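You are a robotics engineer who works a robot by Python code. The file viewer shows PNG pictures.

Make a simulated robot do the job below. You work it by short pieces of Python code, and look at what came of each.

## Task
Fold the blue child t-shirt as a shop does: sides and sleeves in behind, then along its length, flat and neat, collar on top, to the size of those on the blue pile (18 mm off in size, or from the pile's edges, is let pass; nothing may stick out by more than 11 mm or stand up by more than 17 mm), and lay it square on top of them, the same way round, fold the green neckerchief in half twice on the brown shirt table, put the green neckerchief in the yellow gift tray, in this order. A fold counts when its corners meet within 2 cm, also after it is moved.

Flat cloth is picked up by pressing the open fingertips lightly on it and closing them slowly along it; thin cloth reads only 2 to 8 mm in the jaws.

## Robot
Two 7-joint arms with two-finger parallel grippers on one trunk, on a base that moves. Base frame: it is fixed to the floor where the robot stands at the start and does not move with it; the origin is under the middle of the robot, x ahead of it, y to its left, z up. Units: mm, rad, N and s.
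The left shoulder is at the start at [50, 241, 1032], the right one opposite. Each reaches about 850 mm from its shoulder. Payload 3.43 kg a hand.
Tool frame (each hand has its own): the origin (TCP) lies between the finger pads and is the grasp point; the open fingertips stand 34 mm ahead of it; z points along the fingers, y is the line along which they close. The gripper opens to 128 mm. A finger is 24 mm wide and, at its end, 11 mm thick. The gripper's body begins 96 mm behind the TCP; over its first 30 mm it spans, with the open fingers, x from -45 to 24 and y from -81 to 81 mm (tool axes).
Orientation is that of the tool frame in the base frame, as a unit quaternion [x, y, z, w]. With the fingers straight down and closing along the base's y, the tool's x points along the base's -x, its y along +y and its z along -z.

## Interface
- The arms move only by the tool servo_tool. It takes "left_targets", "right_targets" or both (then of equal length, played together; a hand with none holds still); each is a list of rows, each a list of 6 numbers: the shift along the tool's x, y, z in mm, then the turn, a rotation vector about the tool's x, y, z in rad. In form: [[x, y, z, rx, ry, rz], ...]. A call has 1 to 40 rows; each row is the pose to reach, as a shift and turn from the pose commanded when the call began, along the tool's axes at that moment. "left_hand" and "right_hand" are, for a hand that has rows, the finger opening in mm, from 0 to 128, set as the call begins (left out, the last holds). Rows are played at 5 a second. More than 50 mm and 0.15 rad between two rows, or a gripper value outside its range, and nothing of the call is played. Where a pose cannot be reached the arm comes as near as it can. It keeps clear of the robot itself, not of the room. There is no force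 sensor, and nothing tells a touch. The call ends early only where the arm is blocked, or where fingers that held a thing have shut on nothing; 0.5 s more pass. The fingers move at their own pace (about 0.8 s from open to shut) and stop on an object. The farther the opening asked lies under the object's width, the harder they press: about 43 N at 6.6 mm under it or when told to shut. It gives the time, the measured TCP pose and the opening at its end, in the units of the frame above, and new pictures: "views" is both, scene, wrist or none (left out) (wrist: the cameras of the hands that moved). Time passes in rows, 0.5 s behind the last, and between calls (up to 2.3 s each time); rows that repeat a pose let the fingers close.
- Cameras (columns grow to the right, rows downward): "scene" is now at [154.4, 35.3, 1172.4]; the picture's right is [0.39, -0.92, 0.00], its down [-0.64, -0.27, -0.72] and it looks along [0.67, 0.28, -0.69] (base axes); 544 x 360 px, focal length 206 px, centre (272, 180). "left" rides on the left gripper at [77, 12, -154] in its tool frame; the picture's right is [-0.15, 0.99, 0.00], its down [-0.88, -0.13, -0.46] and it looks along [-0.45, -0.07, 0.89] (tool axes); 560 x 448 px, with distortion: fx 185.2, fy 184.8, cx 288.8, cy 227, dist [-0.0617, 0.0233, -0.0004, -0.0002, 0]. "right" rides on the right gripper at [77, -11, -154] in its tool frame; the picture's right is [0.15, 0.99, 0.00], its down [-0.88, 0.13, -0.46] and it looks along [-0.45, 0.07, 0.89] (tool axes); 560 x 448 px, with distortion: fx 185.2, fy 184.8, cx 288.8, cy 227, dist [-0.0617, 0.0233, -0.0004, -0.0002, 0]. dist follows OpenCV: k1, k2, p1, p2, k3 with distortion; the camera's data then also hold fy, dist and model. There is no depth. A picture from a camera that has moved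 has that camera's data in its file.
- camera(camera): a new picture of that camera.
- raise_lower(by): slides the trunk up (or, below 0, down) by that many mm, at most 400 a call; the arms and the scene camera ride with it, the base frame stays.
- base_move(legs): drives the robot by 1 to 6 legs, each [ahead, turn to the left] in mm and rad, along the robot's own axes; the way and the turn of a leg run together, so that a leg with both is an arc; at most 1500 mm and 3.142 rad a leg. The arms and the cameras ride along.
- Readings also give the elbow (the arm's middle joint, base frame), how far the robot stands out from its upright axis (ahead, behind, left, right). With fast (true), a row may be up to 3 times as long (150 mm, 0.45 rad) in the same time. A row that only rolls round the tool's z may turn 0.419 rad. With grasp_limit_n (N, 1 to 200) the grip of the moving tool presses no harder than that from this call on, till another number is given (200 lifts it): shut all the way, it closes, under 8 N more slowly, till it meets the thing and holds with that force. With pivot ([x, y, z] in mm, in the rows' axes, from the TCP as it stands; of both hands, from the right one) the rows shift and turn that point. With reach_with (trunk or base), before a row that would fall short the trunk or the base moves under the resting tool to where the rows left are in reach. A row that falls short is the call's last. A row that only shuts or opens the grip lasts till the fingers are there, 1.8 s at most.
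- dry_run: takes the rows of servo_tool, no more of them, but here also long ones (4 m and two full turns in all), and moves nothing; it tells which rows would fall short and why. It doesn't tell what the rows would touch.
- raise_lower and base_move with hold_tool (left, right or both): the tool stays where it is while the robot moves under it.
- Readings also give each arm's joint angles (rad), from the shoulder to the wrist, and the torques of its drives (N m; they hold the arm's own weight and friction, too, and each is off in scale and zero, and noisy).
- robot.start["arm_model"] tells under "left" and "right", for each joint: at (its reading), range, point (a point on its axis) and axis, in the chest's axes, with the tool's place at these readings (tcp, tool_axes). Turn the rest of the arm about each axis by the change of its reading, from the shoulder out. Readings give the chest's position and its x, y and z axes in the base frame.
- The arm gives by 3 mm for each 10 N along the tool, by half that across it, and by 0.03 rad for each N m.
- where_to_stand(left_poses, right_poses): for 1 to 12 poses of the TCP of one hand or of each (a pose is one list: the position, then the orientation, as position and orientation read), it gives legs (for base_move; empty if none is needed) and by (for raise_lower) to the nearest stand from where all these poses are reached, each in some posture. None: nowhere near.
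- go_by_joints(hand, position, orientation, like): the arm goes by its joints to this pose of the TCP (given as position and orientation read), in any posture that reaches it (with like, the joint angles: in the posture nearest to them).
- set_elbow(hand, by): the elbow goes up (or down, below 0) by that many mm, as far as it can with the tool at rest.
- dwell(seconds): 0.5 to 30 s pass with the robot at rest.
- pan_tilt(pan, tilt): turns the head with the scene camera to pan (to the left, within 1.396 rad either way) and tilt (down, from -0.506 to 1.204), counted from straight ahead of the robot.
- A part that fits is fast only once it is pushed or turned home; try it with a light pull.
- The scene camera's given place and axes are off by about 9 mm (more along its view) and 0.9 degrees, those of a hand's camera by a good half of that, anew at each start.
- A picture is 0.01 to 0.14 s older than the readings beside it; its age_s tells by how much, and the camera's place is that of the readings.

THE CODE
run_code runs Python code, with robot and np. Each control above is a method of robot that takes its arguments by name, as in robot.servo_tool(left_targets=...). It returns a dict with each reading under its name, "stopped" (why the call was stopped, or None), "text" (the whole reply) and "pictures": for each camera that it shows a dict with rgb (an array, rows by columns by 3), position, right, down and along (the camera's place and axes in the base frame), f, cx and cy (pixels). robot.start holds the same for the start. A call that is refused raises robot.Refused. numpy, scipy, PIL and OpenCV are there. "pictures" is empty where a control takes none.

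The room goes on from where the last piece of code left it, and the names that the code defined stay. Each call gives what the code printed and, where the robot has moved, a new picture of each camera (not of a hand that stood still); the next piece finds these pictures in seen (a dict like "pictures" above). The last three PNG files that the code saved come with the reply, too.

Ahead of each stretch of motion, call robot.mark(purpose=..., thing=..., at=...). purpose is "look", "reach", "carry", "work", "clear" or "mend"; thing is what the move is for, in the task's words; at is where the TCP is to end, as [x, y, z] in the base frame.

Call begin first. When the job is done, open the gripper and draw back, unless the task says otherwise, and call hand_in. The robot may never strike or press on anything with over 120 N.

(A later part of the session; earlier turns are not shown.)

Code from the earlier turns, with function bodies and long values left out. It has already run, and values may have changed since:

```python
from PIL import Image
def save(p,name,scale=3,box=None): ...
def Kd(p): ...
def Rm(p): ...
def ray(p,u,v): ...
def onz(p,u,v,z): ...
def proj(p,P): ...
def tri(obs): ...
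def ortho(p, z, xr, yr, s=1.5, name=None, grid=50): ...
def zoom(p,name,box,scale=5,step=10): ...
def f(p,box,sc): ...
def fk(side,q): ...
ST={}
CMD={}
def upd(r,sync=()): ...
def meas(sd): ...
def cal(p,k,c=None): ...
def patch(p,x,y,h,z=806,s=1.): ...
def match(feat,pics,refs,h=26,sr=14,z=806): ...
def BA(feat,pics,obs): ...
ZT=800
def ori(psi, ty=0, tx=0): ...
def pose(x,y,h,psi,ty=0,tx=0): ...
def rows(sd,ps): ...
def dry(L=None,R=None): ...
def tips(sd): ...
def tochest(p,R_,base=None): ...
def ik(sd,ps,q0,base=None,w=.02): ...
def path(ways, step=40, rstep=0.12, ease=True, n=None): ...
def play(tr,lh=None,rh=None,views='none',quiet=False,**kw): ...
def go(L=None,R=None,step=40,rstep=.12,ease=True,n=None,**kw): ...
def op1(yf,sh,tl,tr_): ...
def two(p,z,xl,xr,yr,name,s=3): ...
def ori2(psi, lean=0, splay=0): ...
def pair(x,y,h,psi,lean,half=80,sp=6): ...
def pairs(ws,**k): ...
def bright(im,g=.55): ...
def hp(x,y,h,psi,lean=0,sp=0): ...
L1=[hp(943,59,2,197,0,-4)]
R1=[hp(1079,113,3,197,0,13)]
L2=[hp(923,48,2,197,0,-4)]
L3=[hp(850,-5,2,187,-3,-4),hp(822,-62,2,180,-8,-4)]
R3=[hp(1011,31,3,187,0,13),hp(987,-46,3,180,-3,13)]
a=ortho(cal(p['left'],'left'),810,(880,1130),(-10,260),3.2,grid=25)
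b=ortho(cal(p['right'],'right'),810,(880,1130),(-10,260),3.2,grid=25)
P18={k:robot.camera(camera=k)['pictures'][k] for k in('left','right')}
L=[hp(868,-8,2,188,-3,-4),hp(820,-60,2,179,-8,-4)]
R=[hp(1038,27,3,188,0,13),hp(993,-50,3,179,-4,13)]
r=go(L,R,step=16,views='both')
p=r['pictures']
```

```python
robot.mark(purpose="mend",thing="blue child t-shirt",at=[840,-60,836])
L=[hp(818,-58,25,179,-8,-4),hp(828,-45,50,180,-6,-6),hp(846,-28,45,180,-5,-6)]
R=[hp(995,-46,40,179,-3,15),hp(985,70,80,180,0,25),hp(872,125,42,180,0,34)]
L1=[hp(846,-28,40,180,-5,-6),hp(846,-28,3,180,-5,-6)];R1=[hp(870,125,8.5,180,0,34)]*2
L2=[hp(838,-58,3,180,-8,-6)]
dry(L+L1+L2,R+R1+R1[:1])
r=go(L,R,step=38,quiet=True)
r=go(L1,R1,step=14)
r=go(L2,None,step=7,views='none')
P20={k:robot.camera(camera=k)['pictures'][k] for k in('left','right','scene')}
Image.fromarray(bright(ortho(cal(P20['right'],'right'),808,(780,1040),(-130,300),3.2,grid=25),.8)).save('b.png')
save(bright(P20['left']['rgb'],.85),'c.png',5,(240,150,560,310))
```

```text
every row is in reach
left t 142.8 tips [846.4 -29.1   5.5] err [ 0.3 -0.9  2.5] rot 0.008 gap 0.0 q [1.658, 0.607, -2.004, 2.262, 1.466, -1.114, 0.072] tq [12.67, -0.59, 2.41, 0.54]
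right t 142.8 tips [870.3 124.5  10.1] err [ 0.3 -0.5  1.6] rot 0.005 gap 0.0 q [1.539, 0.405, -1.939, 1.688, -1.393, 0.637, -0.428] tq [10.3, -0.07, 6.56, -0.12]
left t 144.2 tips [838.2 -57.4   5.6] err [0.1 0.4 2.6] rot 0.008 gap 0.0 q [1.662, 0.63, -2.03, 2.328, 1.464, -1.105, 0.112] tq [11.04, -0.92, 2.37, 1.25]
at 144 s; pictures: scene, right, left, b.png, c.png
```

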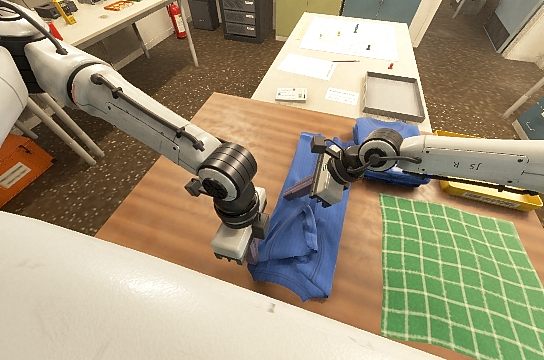

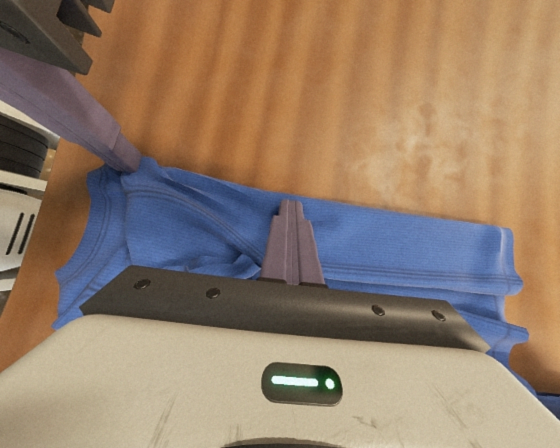

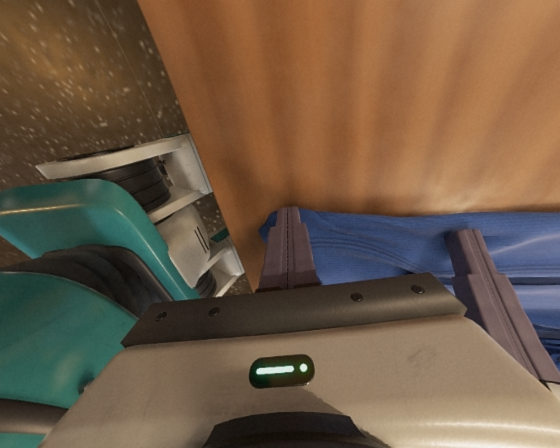

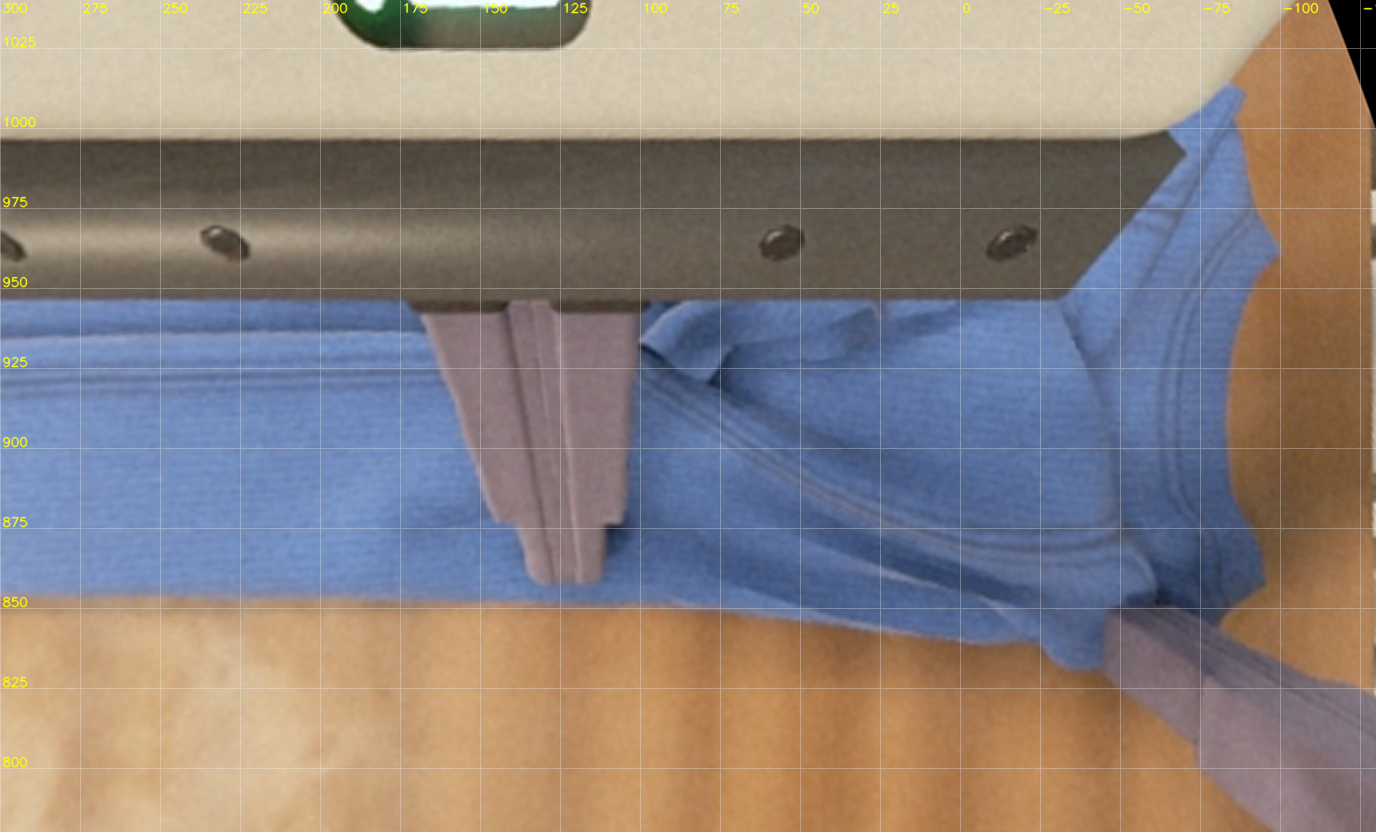

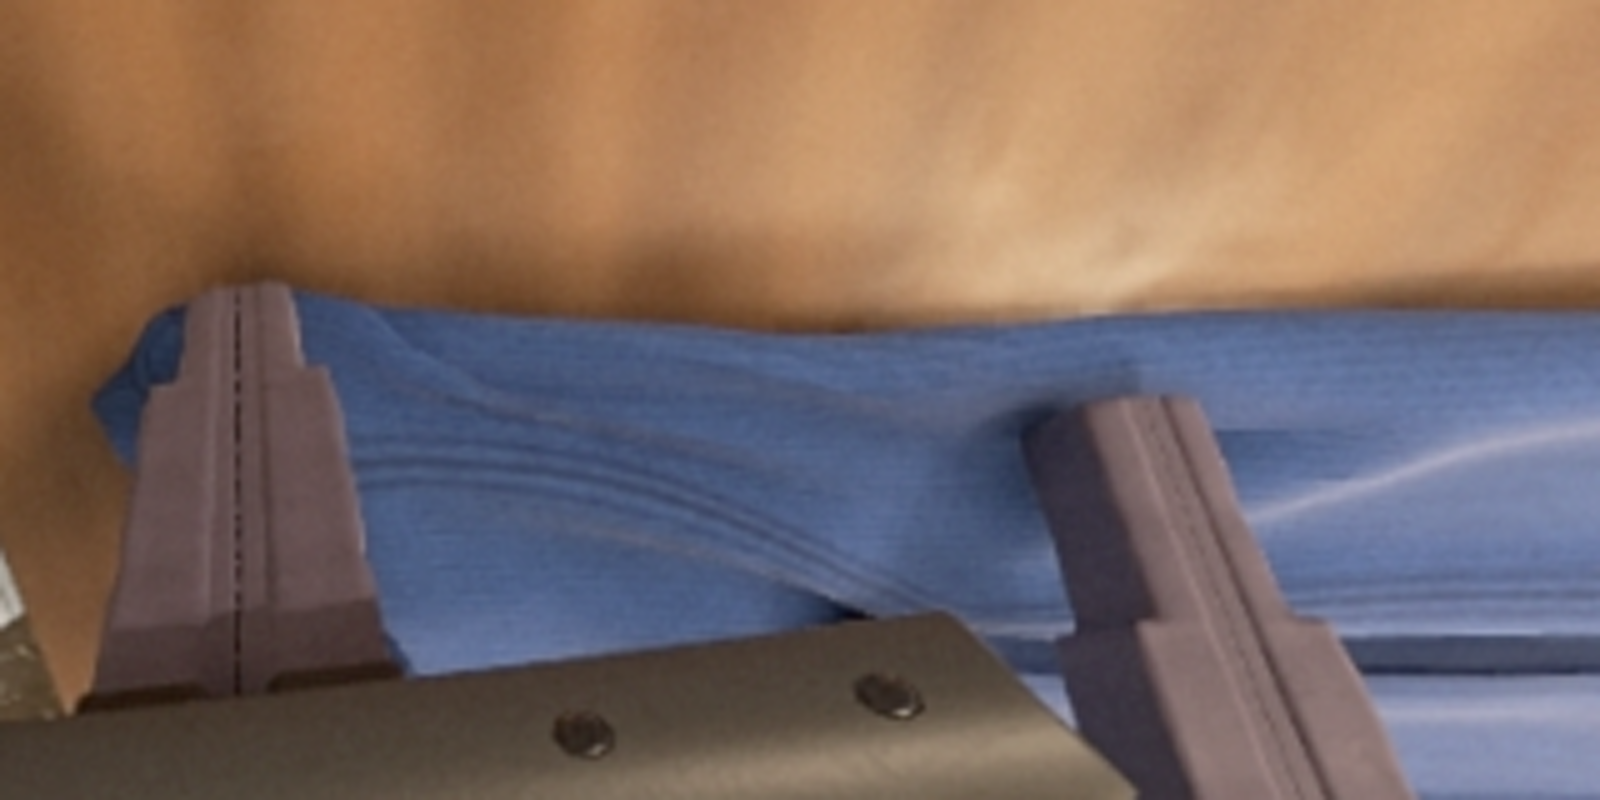

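```python
robot.mark(purpose="mend",thing="blue child t-shirt",at=[985,45,848])
L=[hp(812,-66,3,180,-11,-6)];R=[hp(842,115,8.5,180,0,34)]
L1=[hp(812,-64,30,180,-10,-6),hp(824,50,35,180,0,-14)];R1=[hp(850,113,45,180,0,34),hp(880,50,60,180,0,36)]
L2=[hp(826,52,4.5,180,0,-14)];R2=[hp(864,42,17,180,0,36)]
R3=[hp(915,42,14,180,0,16),hp(985,45,12.5,180,0,8)]
dry(L+L1+L2*3,R+R1+R2+R3)
r=go(L,R,step=10,quiet=True)
r=go(L1,R1,step=28,lh=50,rh=44,quiet=True)
r=go(L2,R2,step=14)
r=go(None,R3,step=14,views='both')
P21=dict(r['pictures'])
Image.fromarray(bright(ortho(cal(P21['right'],'right'),808,(780,1040),(-130,300),3.2,grid=25),.8)).save('b.png')
save(bright(P21['right']['rgb'],.85),'c.png',4,(130,0,500,260))
```

```text
every row is in reach
left t 149.1 tips [825.7  50.9   5.8] err [-0.3 -0.9  1.3] rot 0.007 gap 50.3 q [1.658, 0.785, -2.007, 2.124, 1.491, -0.984, -0.251] tq [14.8, -1.09, 3.9, 0.36]
right t 149.1 tips [864.5  41.7  16.6] err [ 0.5 -0.3 -0.4] rot 0.003 gap 43.7 q [1.613, 0.436, -2.053, 2.002, -1.763, 0.508, 0.038] tq [10.24, 0.55, 7.68, 1.16]
right t 151.3 tips [986.2  45.1  12.2] err [ 1.2  0.  -0.3] rot 0.003 gap 43.7 q [1.827, 0.407, -2.131, 2.046, -1.559, 0.922, -0.005] tq [9.74, 0.34, 6.47, -0.23]
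at 151 s; pictures: scene, right, left, b.png, c.png
```

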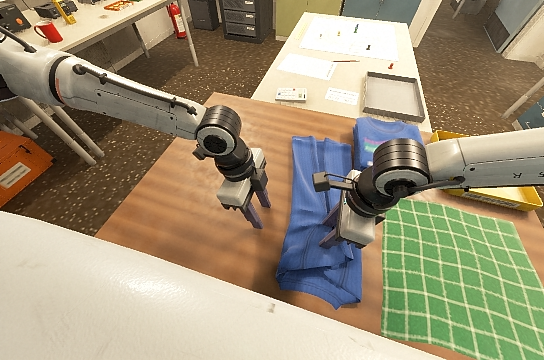

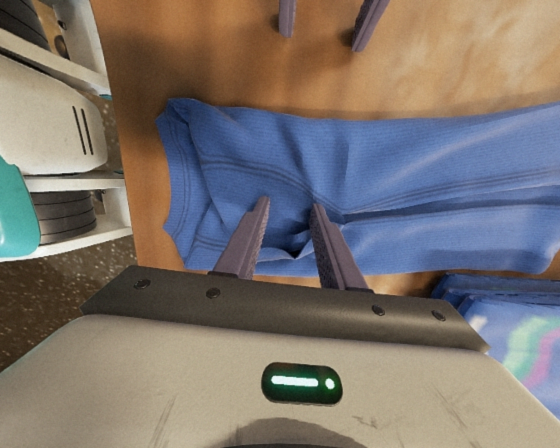

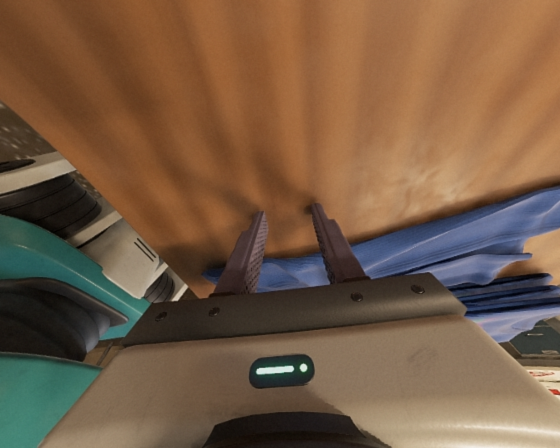

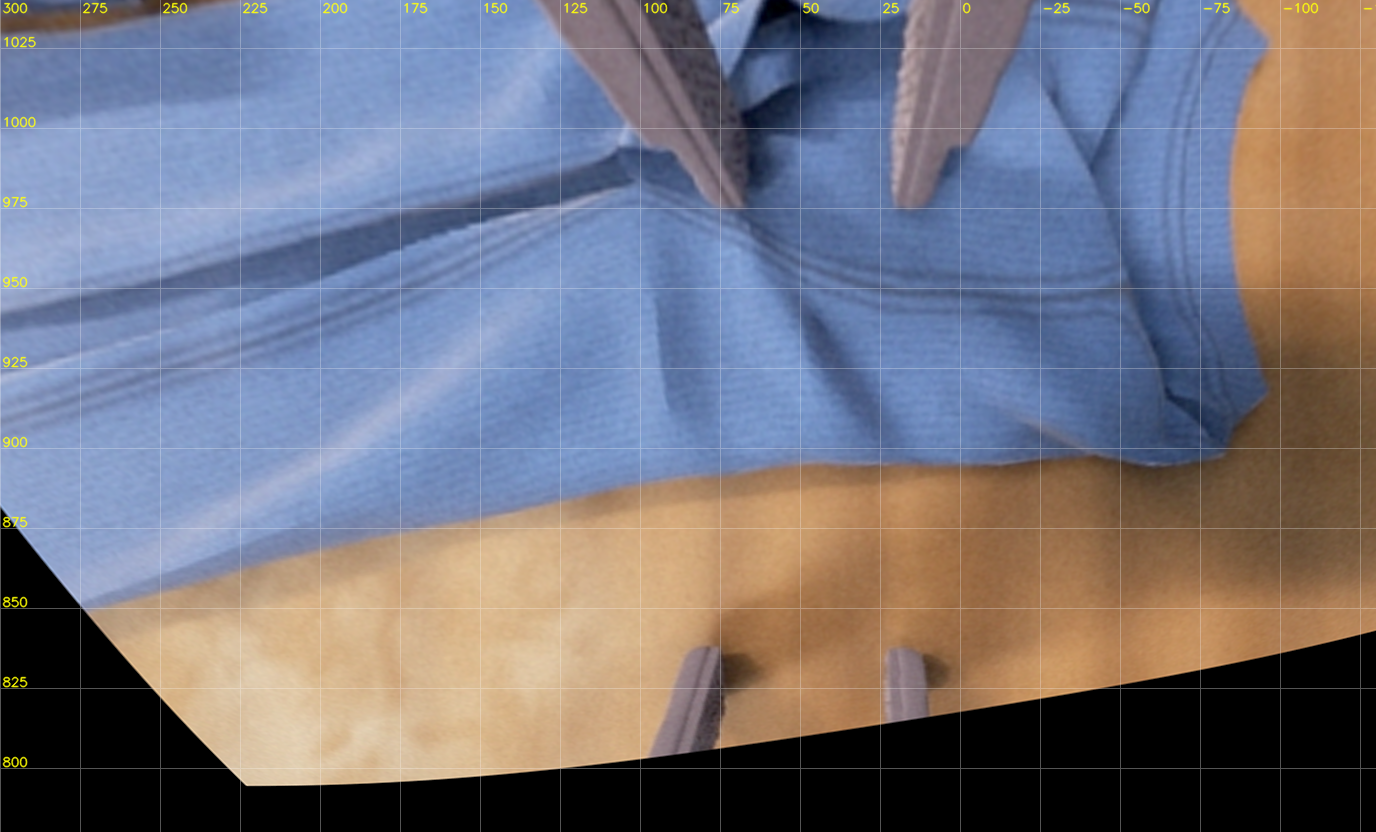

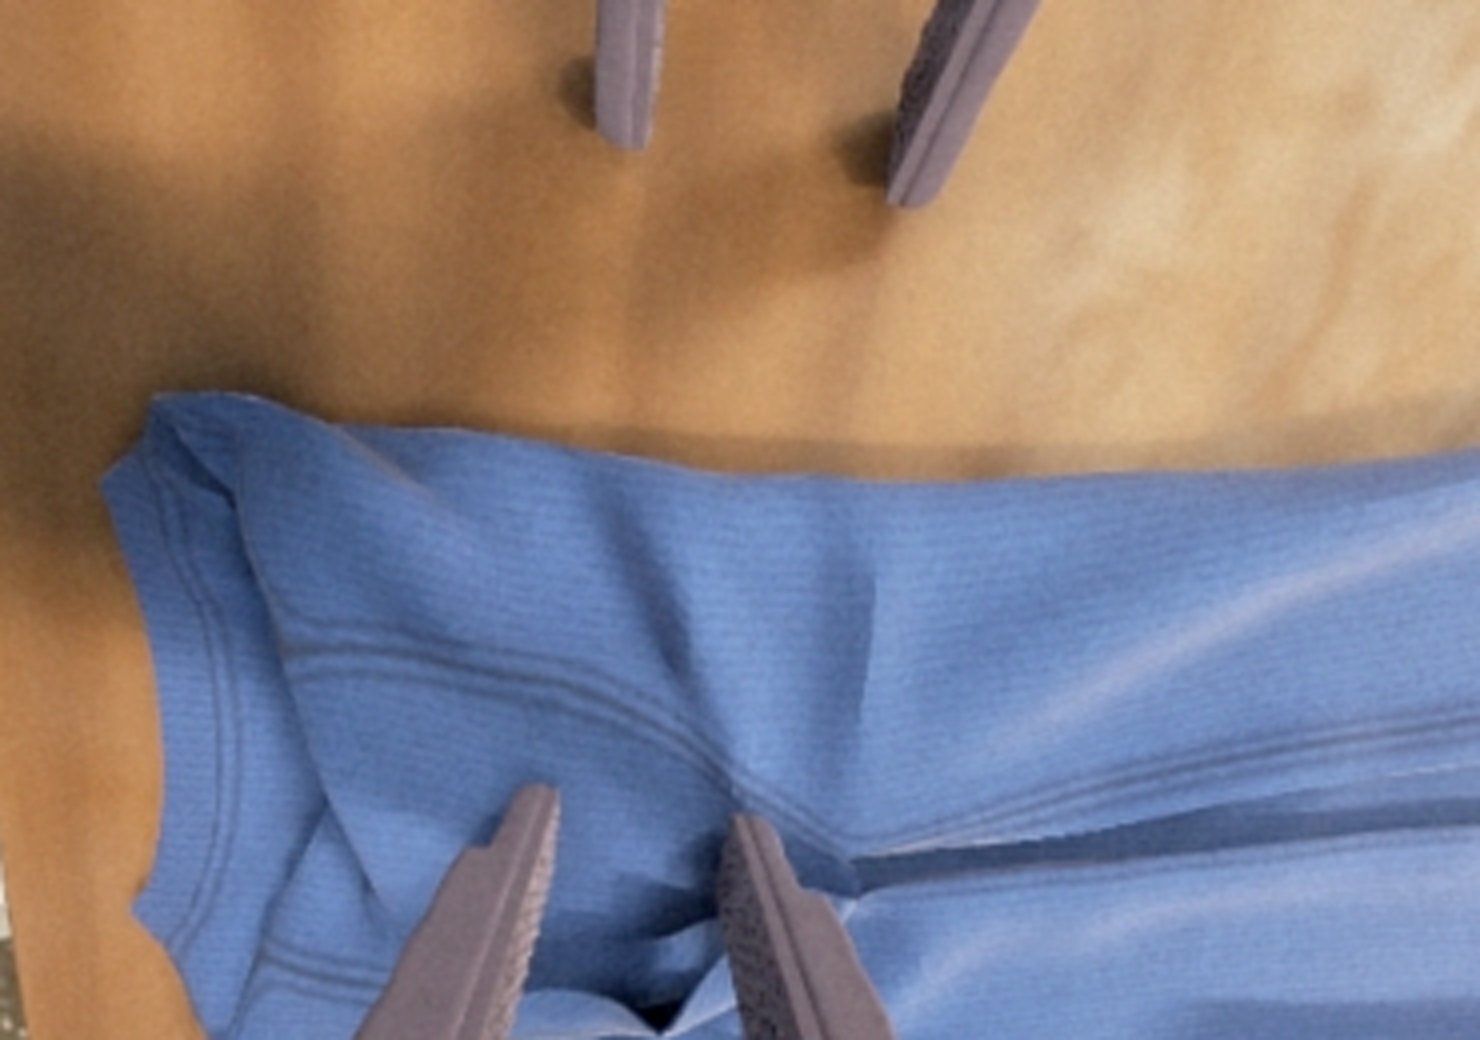

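```python
robot.mark(purpose="mend",thing="blue child t-shirt",at=[1075,50,848])
L=[hp(828,52,32,180,0,-12),hp(912,45,34,180,0,-6)];R=[hp(985,45,15,180,0,22),hp(985,45,17.5,180,0,34)]
L1=[hp(916,45,1.5,180,0,-4)]
R3=[hp(1030,48,15.5,180,0,24),hp(1066,50,13.5,180,0,18)]
dry(L+L1*3,R+R[-1:]+R3)
r=go(L,R,step=30,quiet=True)
r=go(L1,None,step=14)
r=go(None,R3,step=12,views='both')
P22=dict(r['pictures'])
Image.fromarray(bright(ortho(cal(P22['right'],'right'),808,(850,1110),(-130,300),3.2,grid=25),.8)).save('b.png')
save(bright(P22['right']['rgb'],.85),'c.png',4,(130,0,500,280))
save(bright(P22['scene']['rgb'],.85),'a.png',6,(250,120,420,320))
```

```text
every row is in reach
left t 154.4 tips [915.9  44.4   4.9] err [-0.1 -0.5  3.4] rot 0.004 gap 50.3 q [1.658, 0.321, -1.955, 1.946, 1.517, -1.138, 0.047] tq [14.81, -1.3, 3.36, -0.29]
right t 156.5 tips [1066.9   50.3   13.8] err [0.9 0.3 0.3] rot 0.002 gap 43.7 q [1.78, 0.867, -2.152, 2.15, -1.567, 0.848, -0.368] tq [8.65, -0.92, 6.87, 0.23]
at 157 s; pictures: scene, right, left, b.png, c.png, a.png
```

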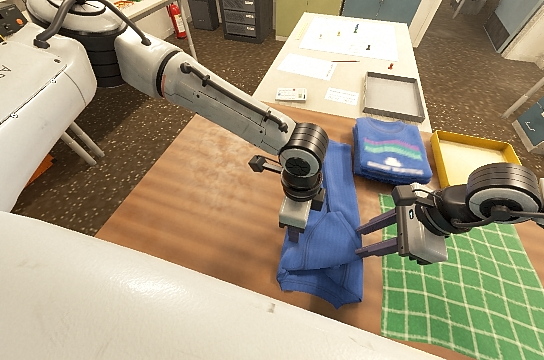

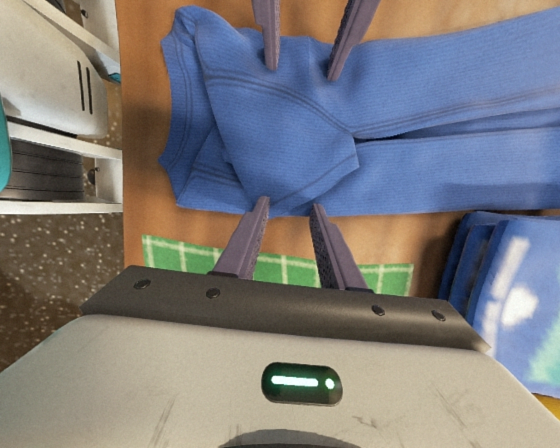

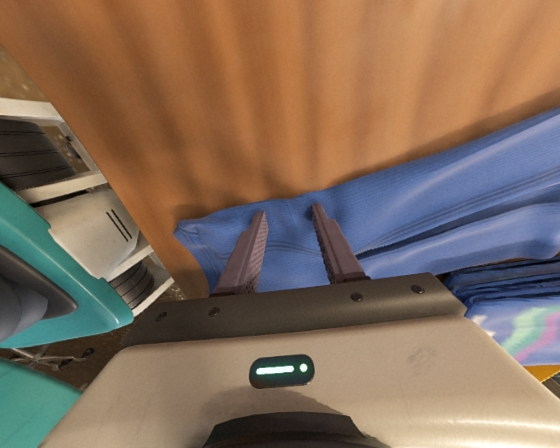

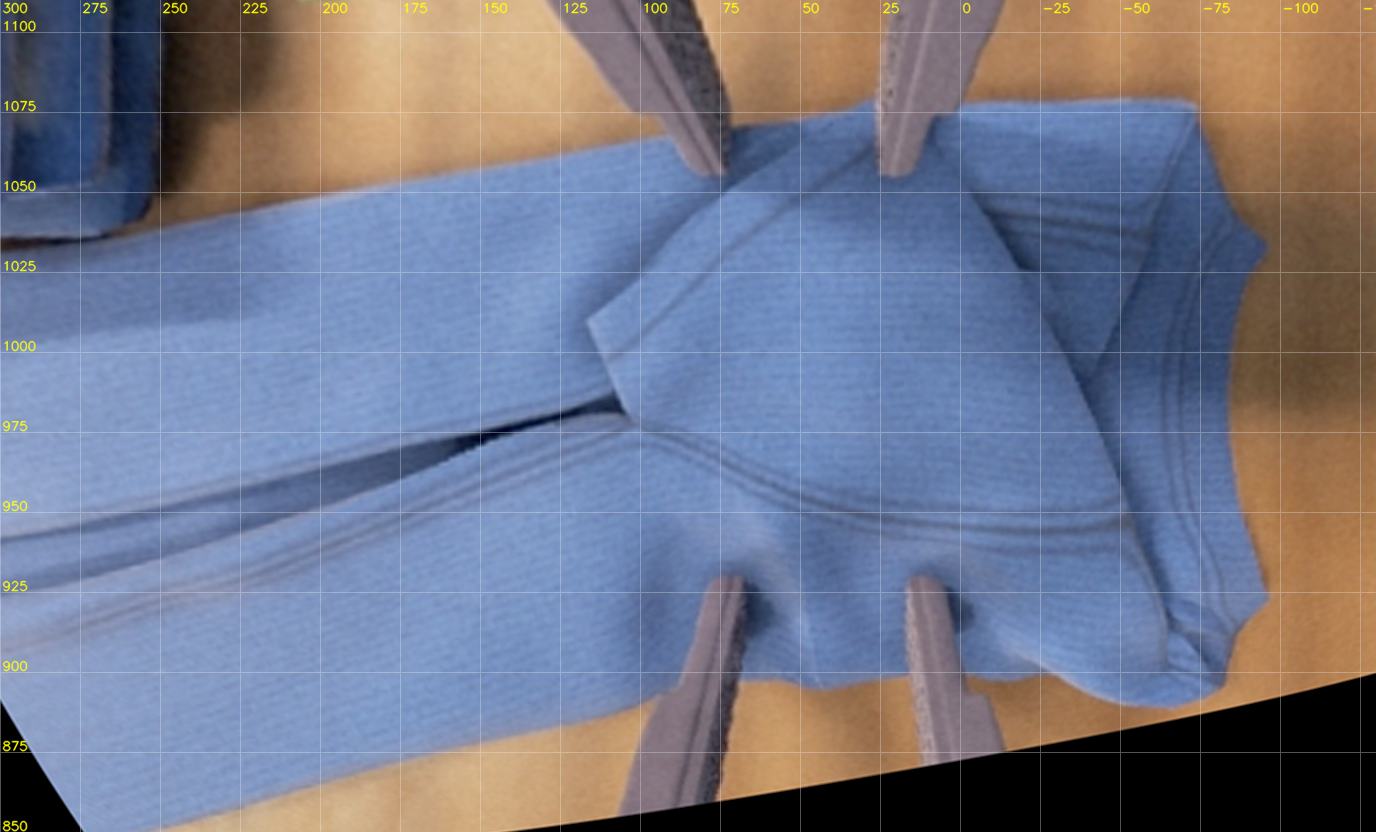

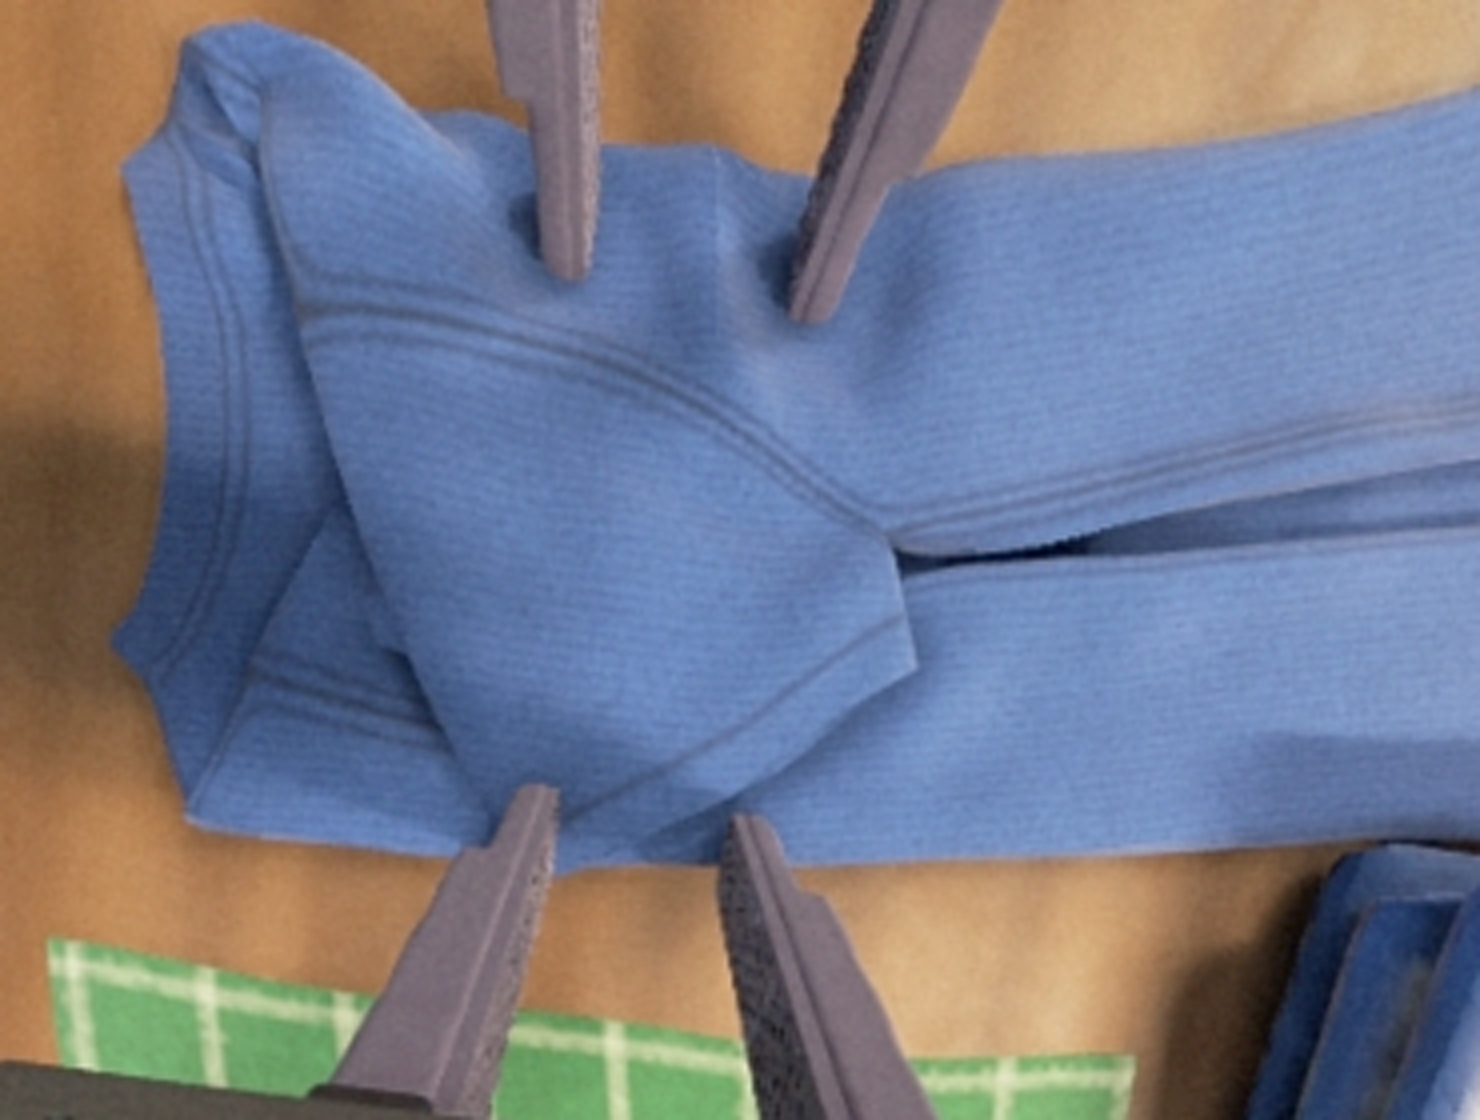

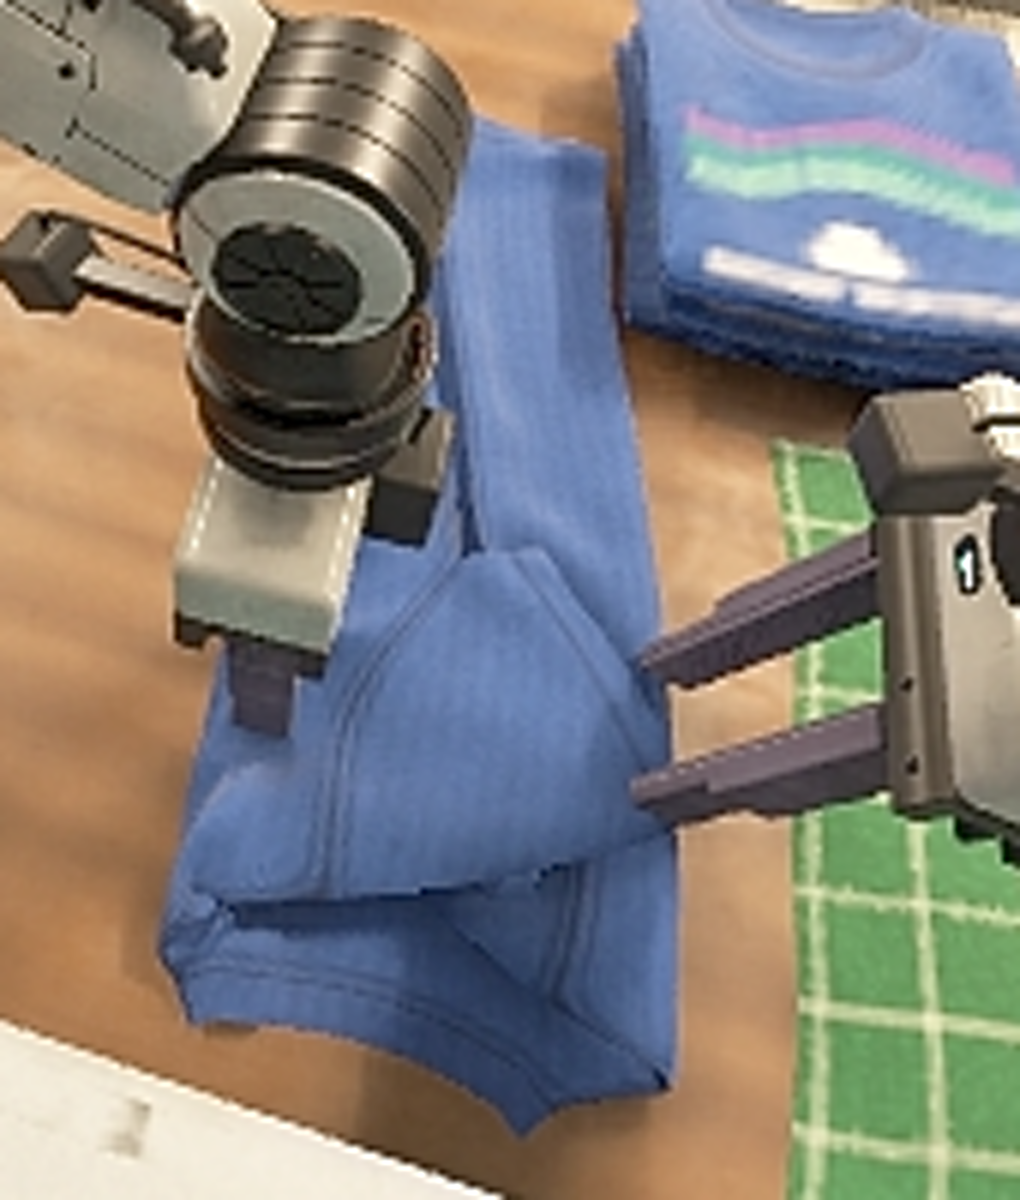

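```python
P={c:robot.camera(camera=c)['pictures'][c] for c in ('scene','left','right')}
save(P['scene'],'s.png',2.5)
save(P['left'],'l.png',2)
save(P['right'],'r.png',2)
print(tips('left'),tips('right'))
```

```text
[916.0793  44.2273   4.7834] [1066.9243   50.3106   13.7541]
at 157 s; pictures: s.png, l.png, r.png
```

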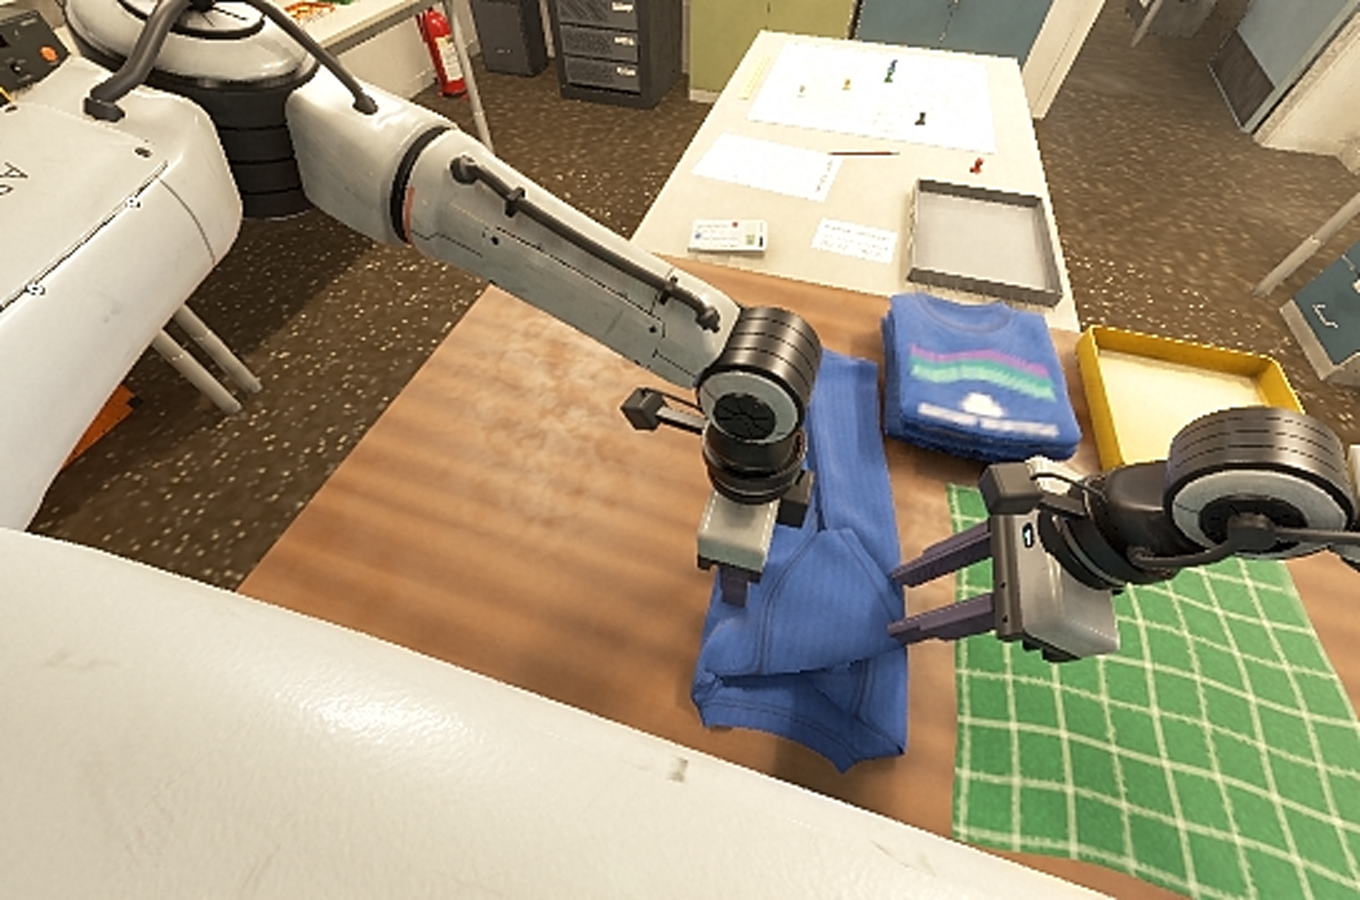

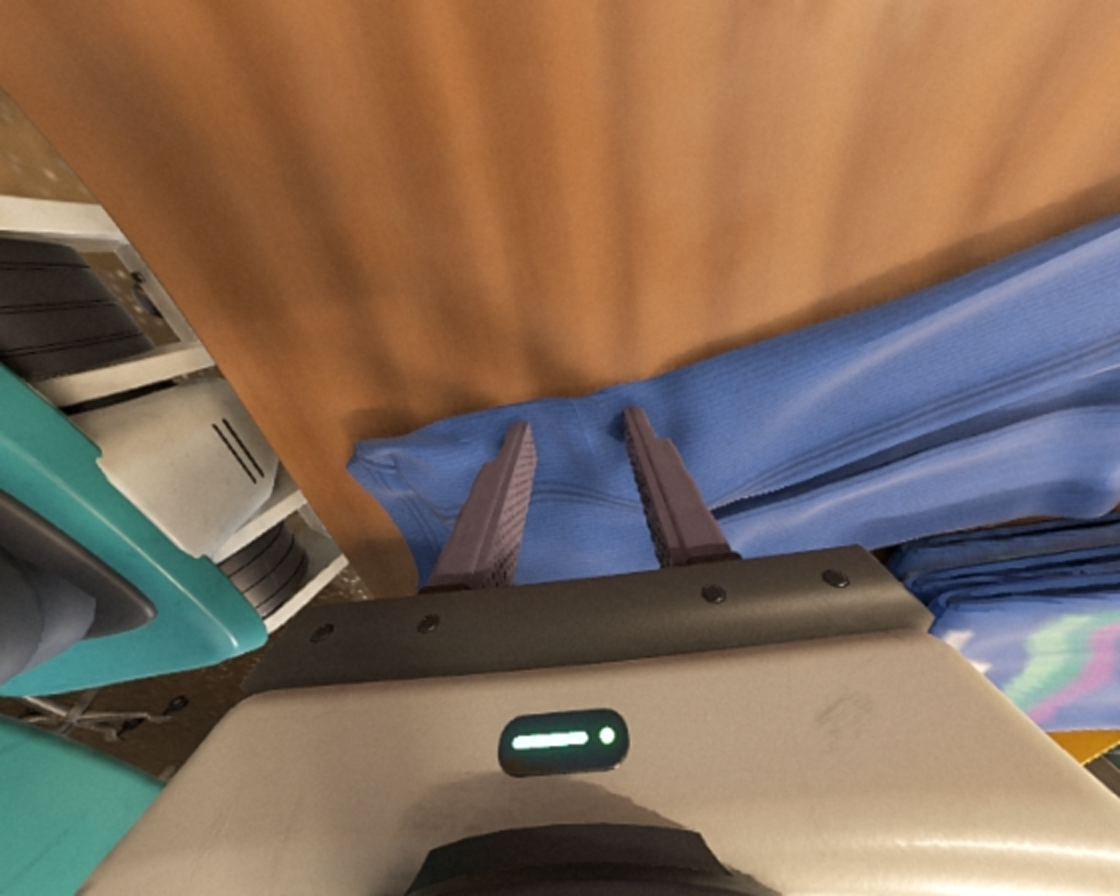

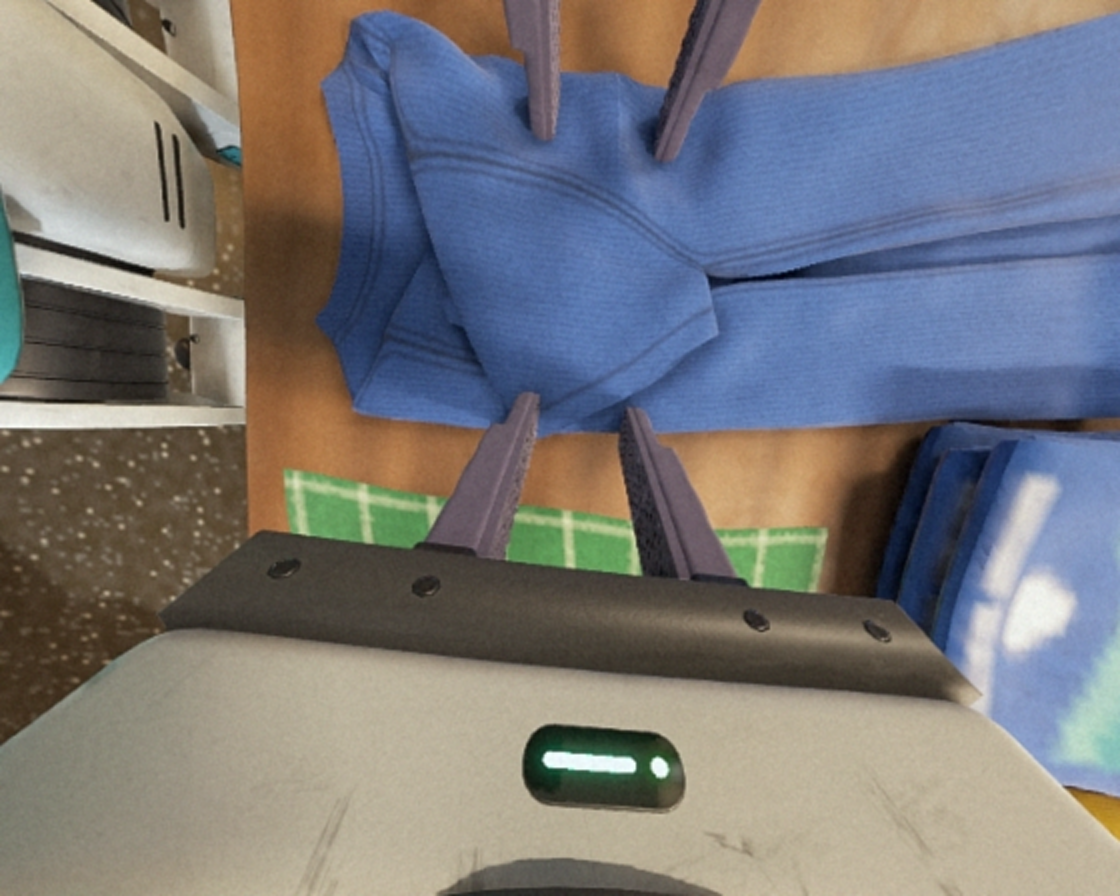

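```python
C={c:cal(P[c],c) for c in P}
a=ortho(C['right'],808,(800,1260),(-160,520),1.8,'o_r.png')
b=ortho(C['scene'],808,(800,1260),(-160,520),1.8,'o_s.png')
c=ortho(C['left'],808,(800,1260),(-160,520),1.8,'o_l.png')
print(ST['left_joint angles'],ST['right_joint angles'])
print([k for k in ST.keys()])
```

```text
[1.658, 0.321, -1.955, 1.95, 1.513, -1.14, 0.052] [1.78, 0.867, -2.152, 2.15, -1.567, 0.848, -0.368]
['stopped', 'text', 't', 'left_position', 'left_orientation', 'left_finger_gap', 'left_joint angles', 'left_joint torques', 'left_elbow', 'right_position', 'right_orientation', 'right_finger_gap', 'right_joint angles', 'right_joint torques', 'right_elbow', 'trunk travel left (down, up)', 'robot x, y, heading', 'stands out', 'chest position', 'chest axes', 'head pan, tilt', "left joints allow a turn about the tool's z of", "right joints allow a turn about the tool's z of"]
at 157 s; pictures: o_r.png, o_s.png, o_l.png
```

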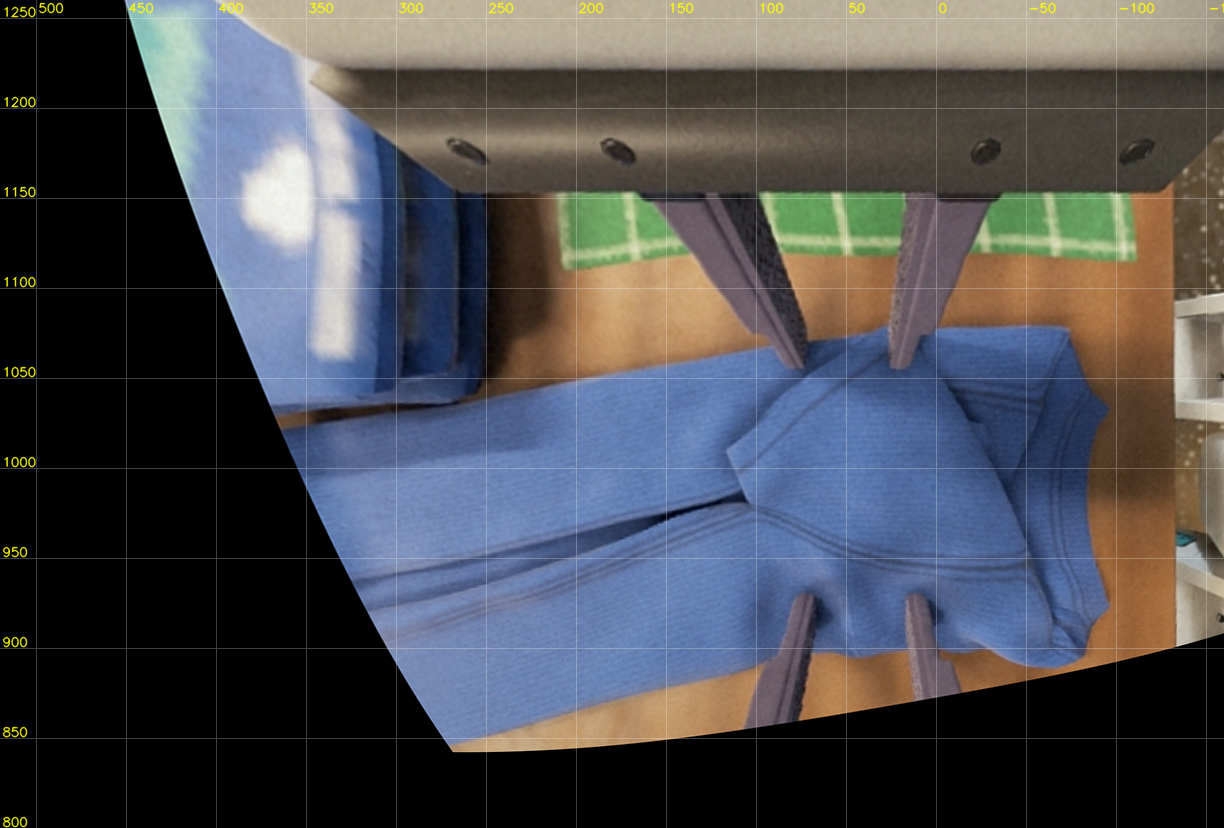

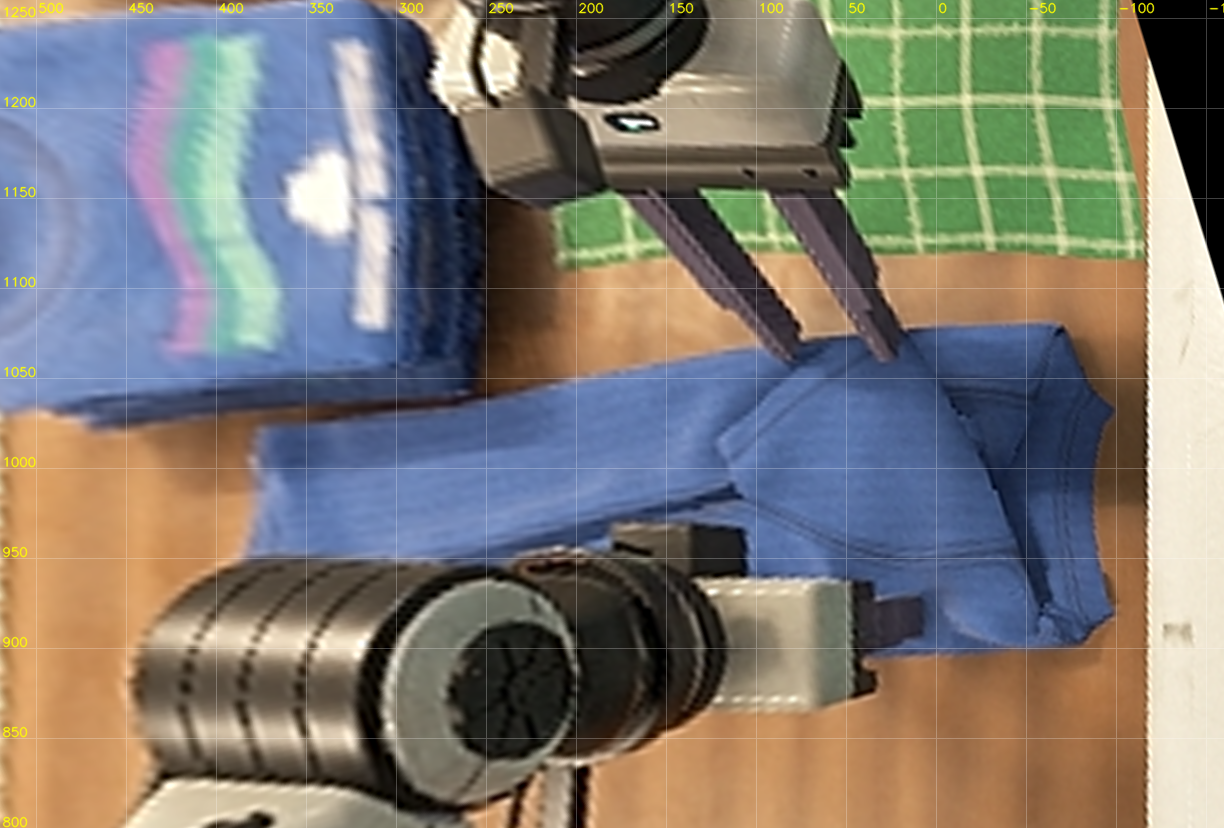

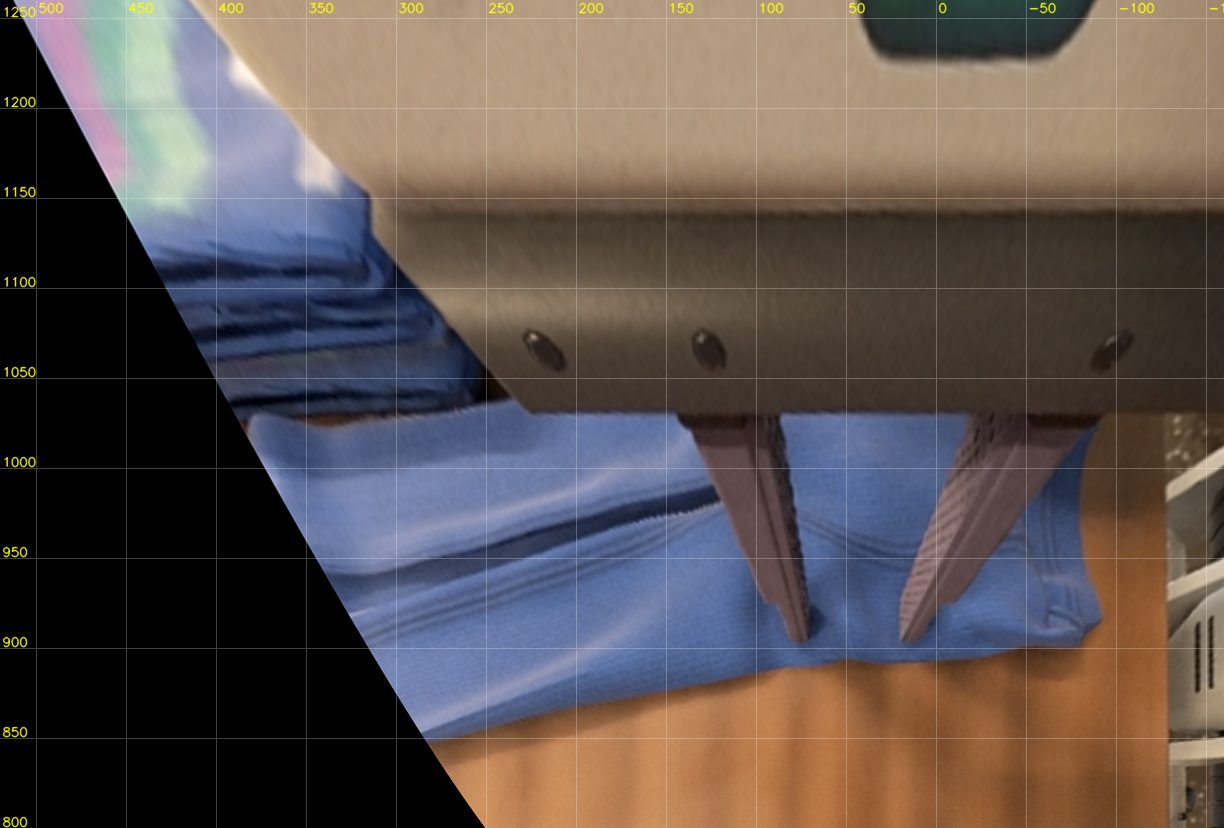

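```python
def tipc(sd):
    p,R_=CMD[sd];return p+34*R_[:,2]-[0,0,ZT]
print(tipc('left'),CMD['left'][1].round(3))
R=[hp(1064,44,30,180,0,12),hp(1057,35,22,180,0,5),hp(1057,35,8,180,0,3),hp(1057,35,1.2,180,0,3)]
dry(None,R)
```

```text
[916.   45.    1.5] [[-0.998  0.     0.07 ]
 [ 0.     1.    -0.   ]
 [-0.07   0.    -0.998]]
every row is in reach
at 157 s; pictures: scene
```

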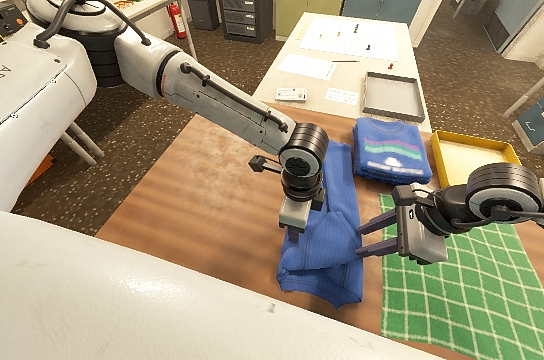

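```python
robot.mark(purpose='work',thing='blue child t-shirt',at=[1057,35,836])
R=[hp(1064,44,30,180,0,12),hp(1057,35,24,180,0,5),hp(1057,35,8,180,0,5),hp(1057,35,1.8,180,0,5)]
r=go(None,R,step=14,rstep=.08,rh=128)
robot.mark(purpose='work',thing='blue child t-shirt',at=[899,45,837])
L=[hp(914,45,3.2,180,0,-4),hp(901,45,3.2,180,0,-4)]
r=go(L,None,step=6,views='none')
P={c:robot.camera(camera=c)['pictures'][c] for c in ('scene','left','right')}
C={c:cal(P[c],c) for c in P}
a=ortho(C['right'],806,(800,1160),(-160,420),2,'o_r.png')
b=ortho(C['scene'],806,(800,1160),(-160,420),2,'o_s.png')
c=ortho(C['left'],806,(800,1160),(-160,420),2,'o_l.png')
```

```text
right t 158.0 tips [1057.6   34.1    4. ] err [ 0.5 -0.7  2.2] rot 0.007 gap 127.9 q [1.801, 0.616, -2.154, 2.152, -1.648, 1.011, -0.075] tq [8.25, -0.07, 5.21, 0.09]
left t 159.3 tips [902.3  44.3   5.1] err [ 1.2 -0.6  1.9] rot 0.008 gap 50.3 q [1.662, 0.372, -1.963, 1.981, 1.506, -1.133, 0.031] tq [15.66, -0.09, 3.03, -0.15]
at 159 s; pictures: scene, right, left, o_r.png, o_s.png, o_l.png
```

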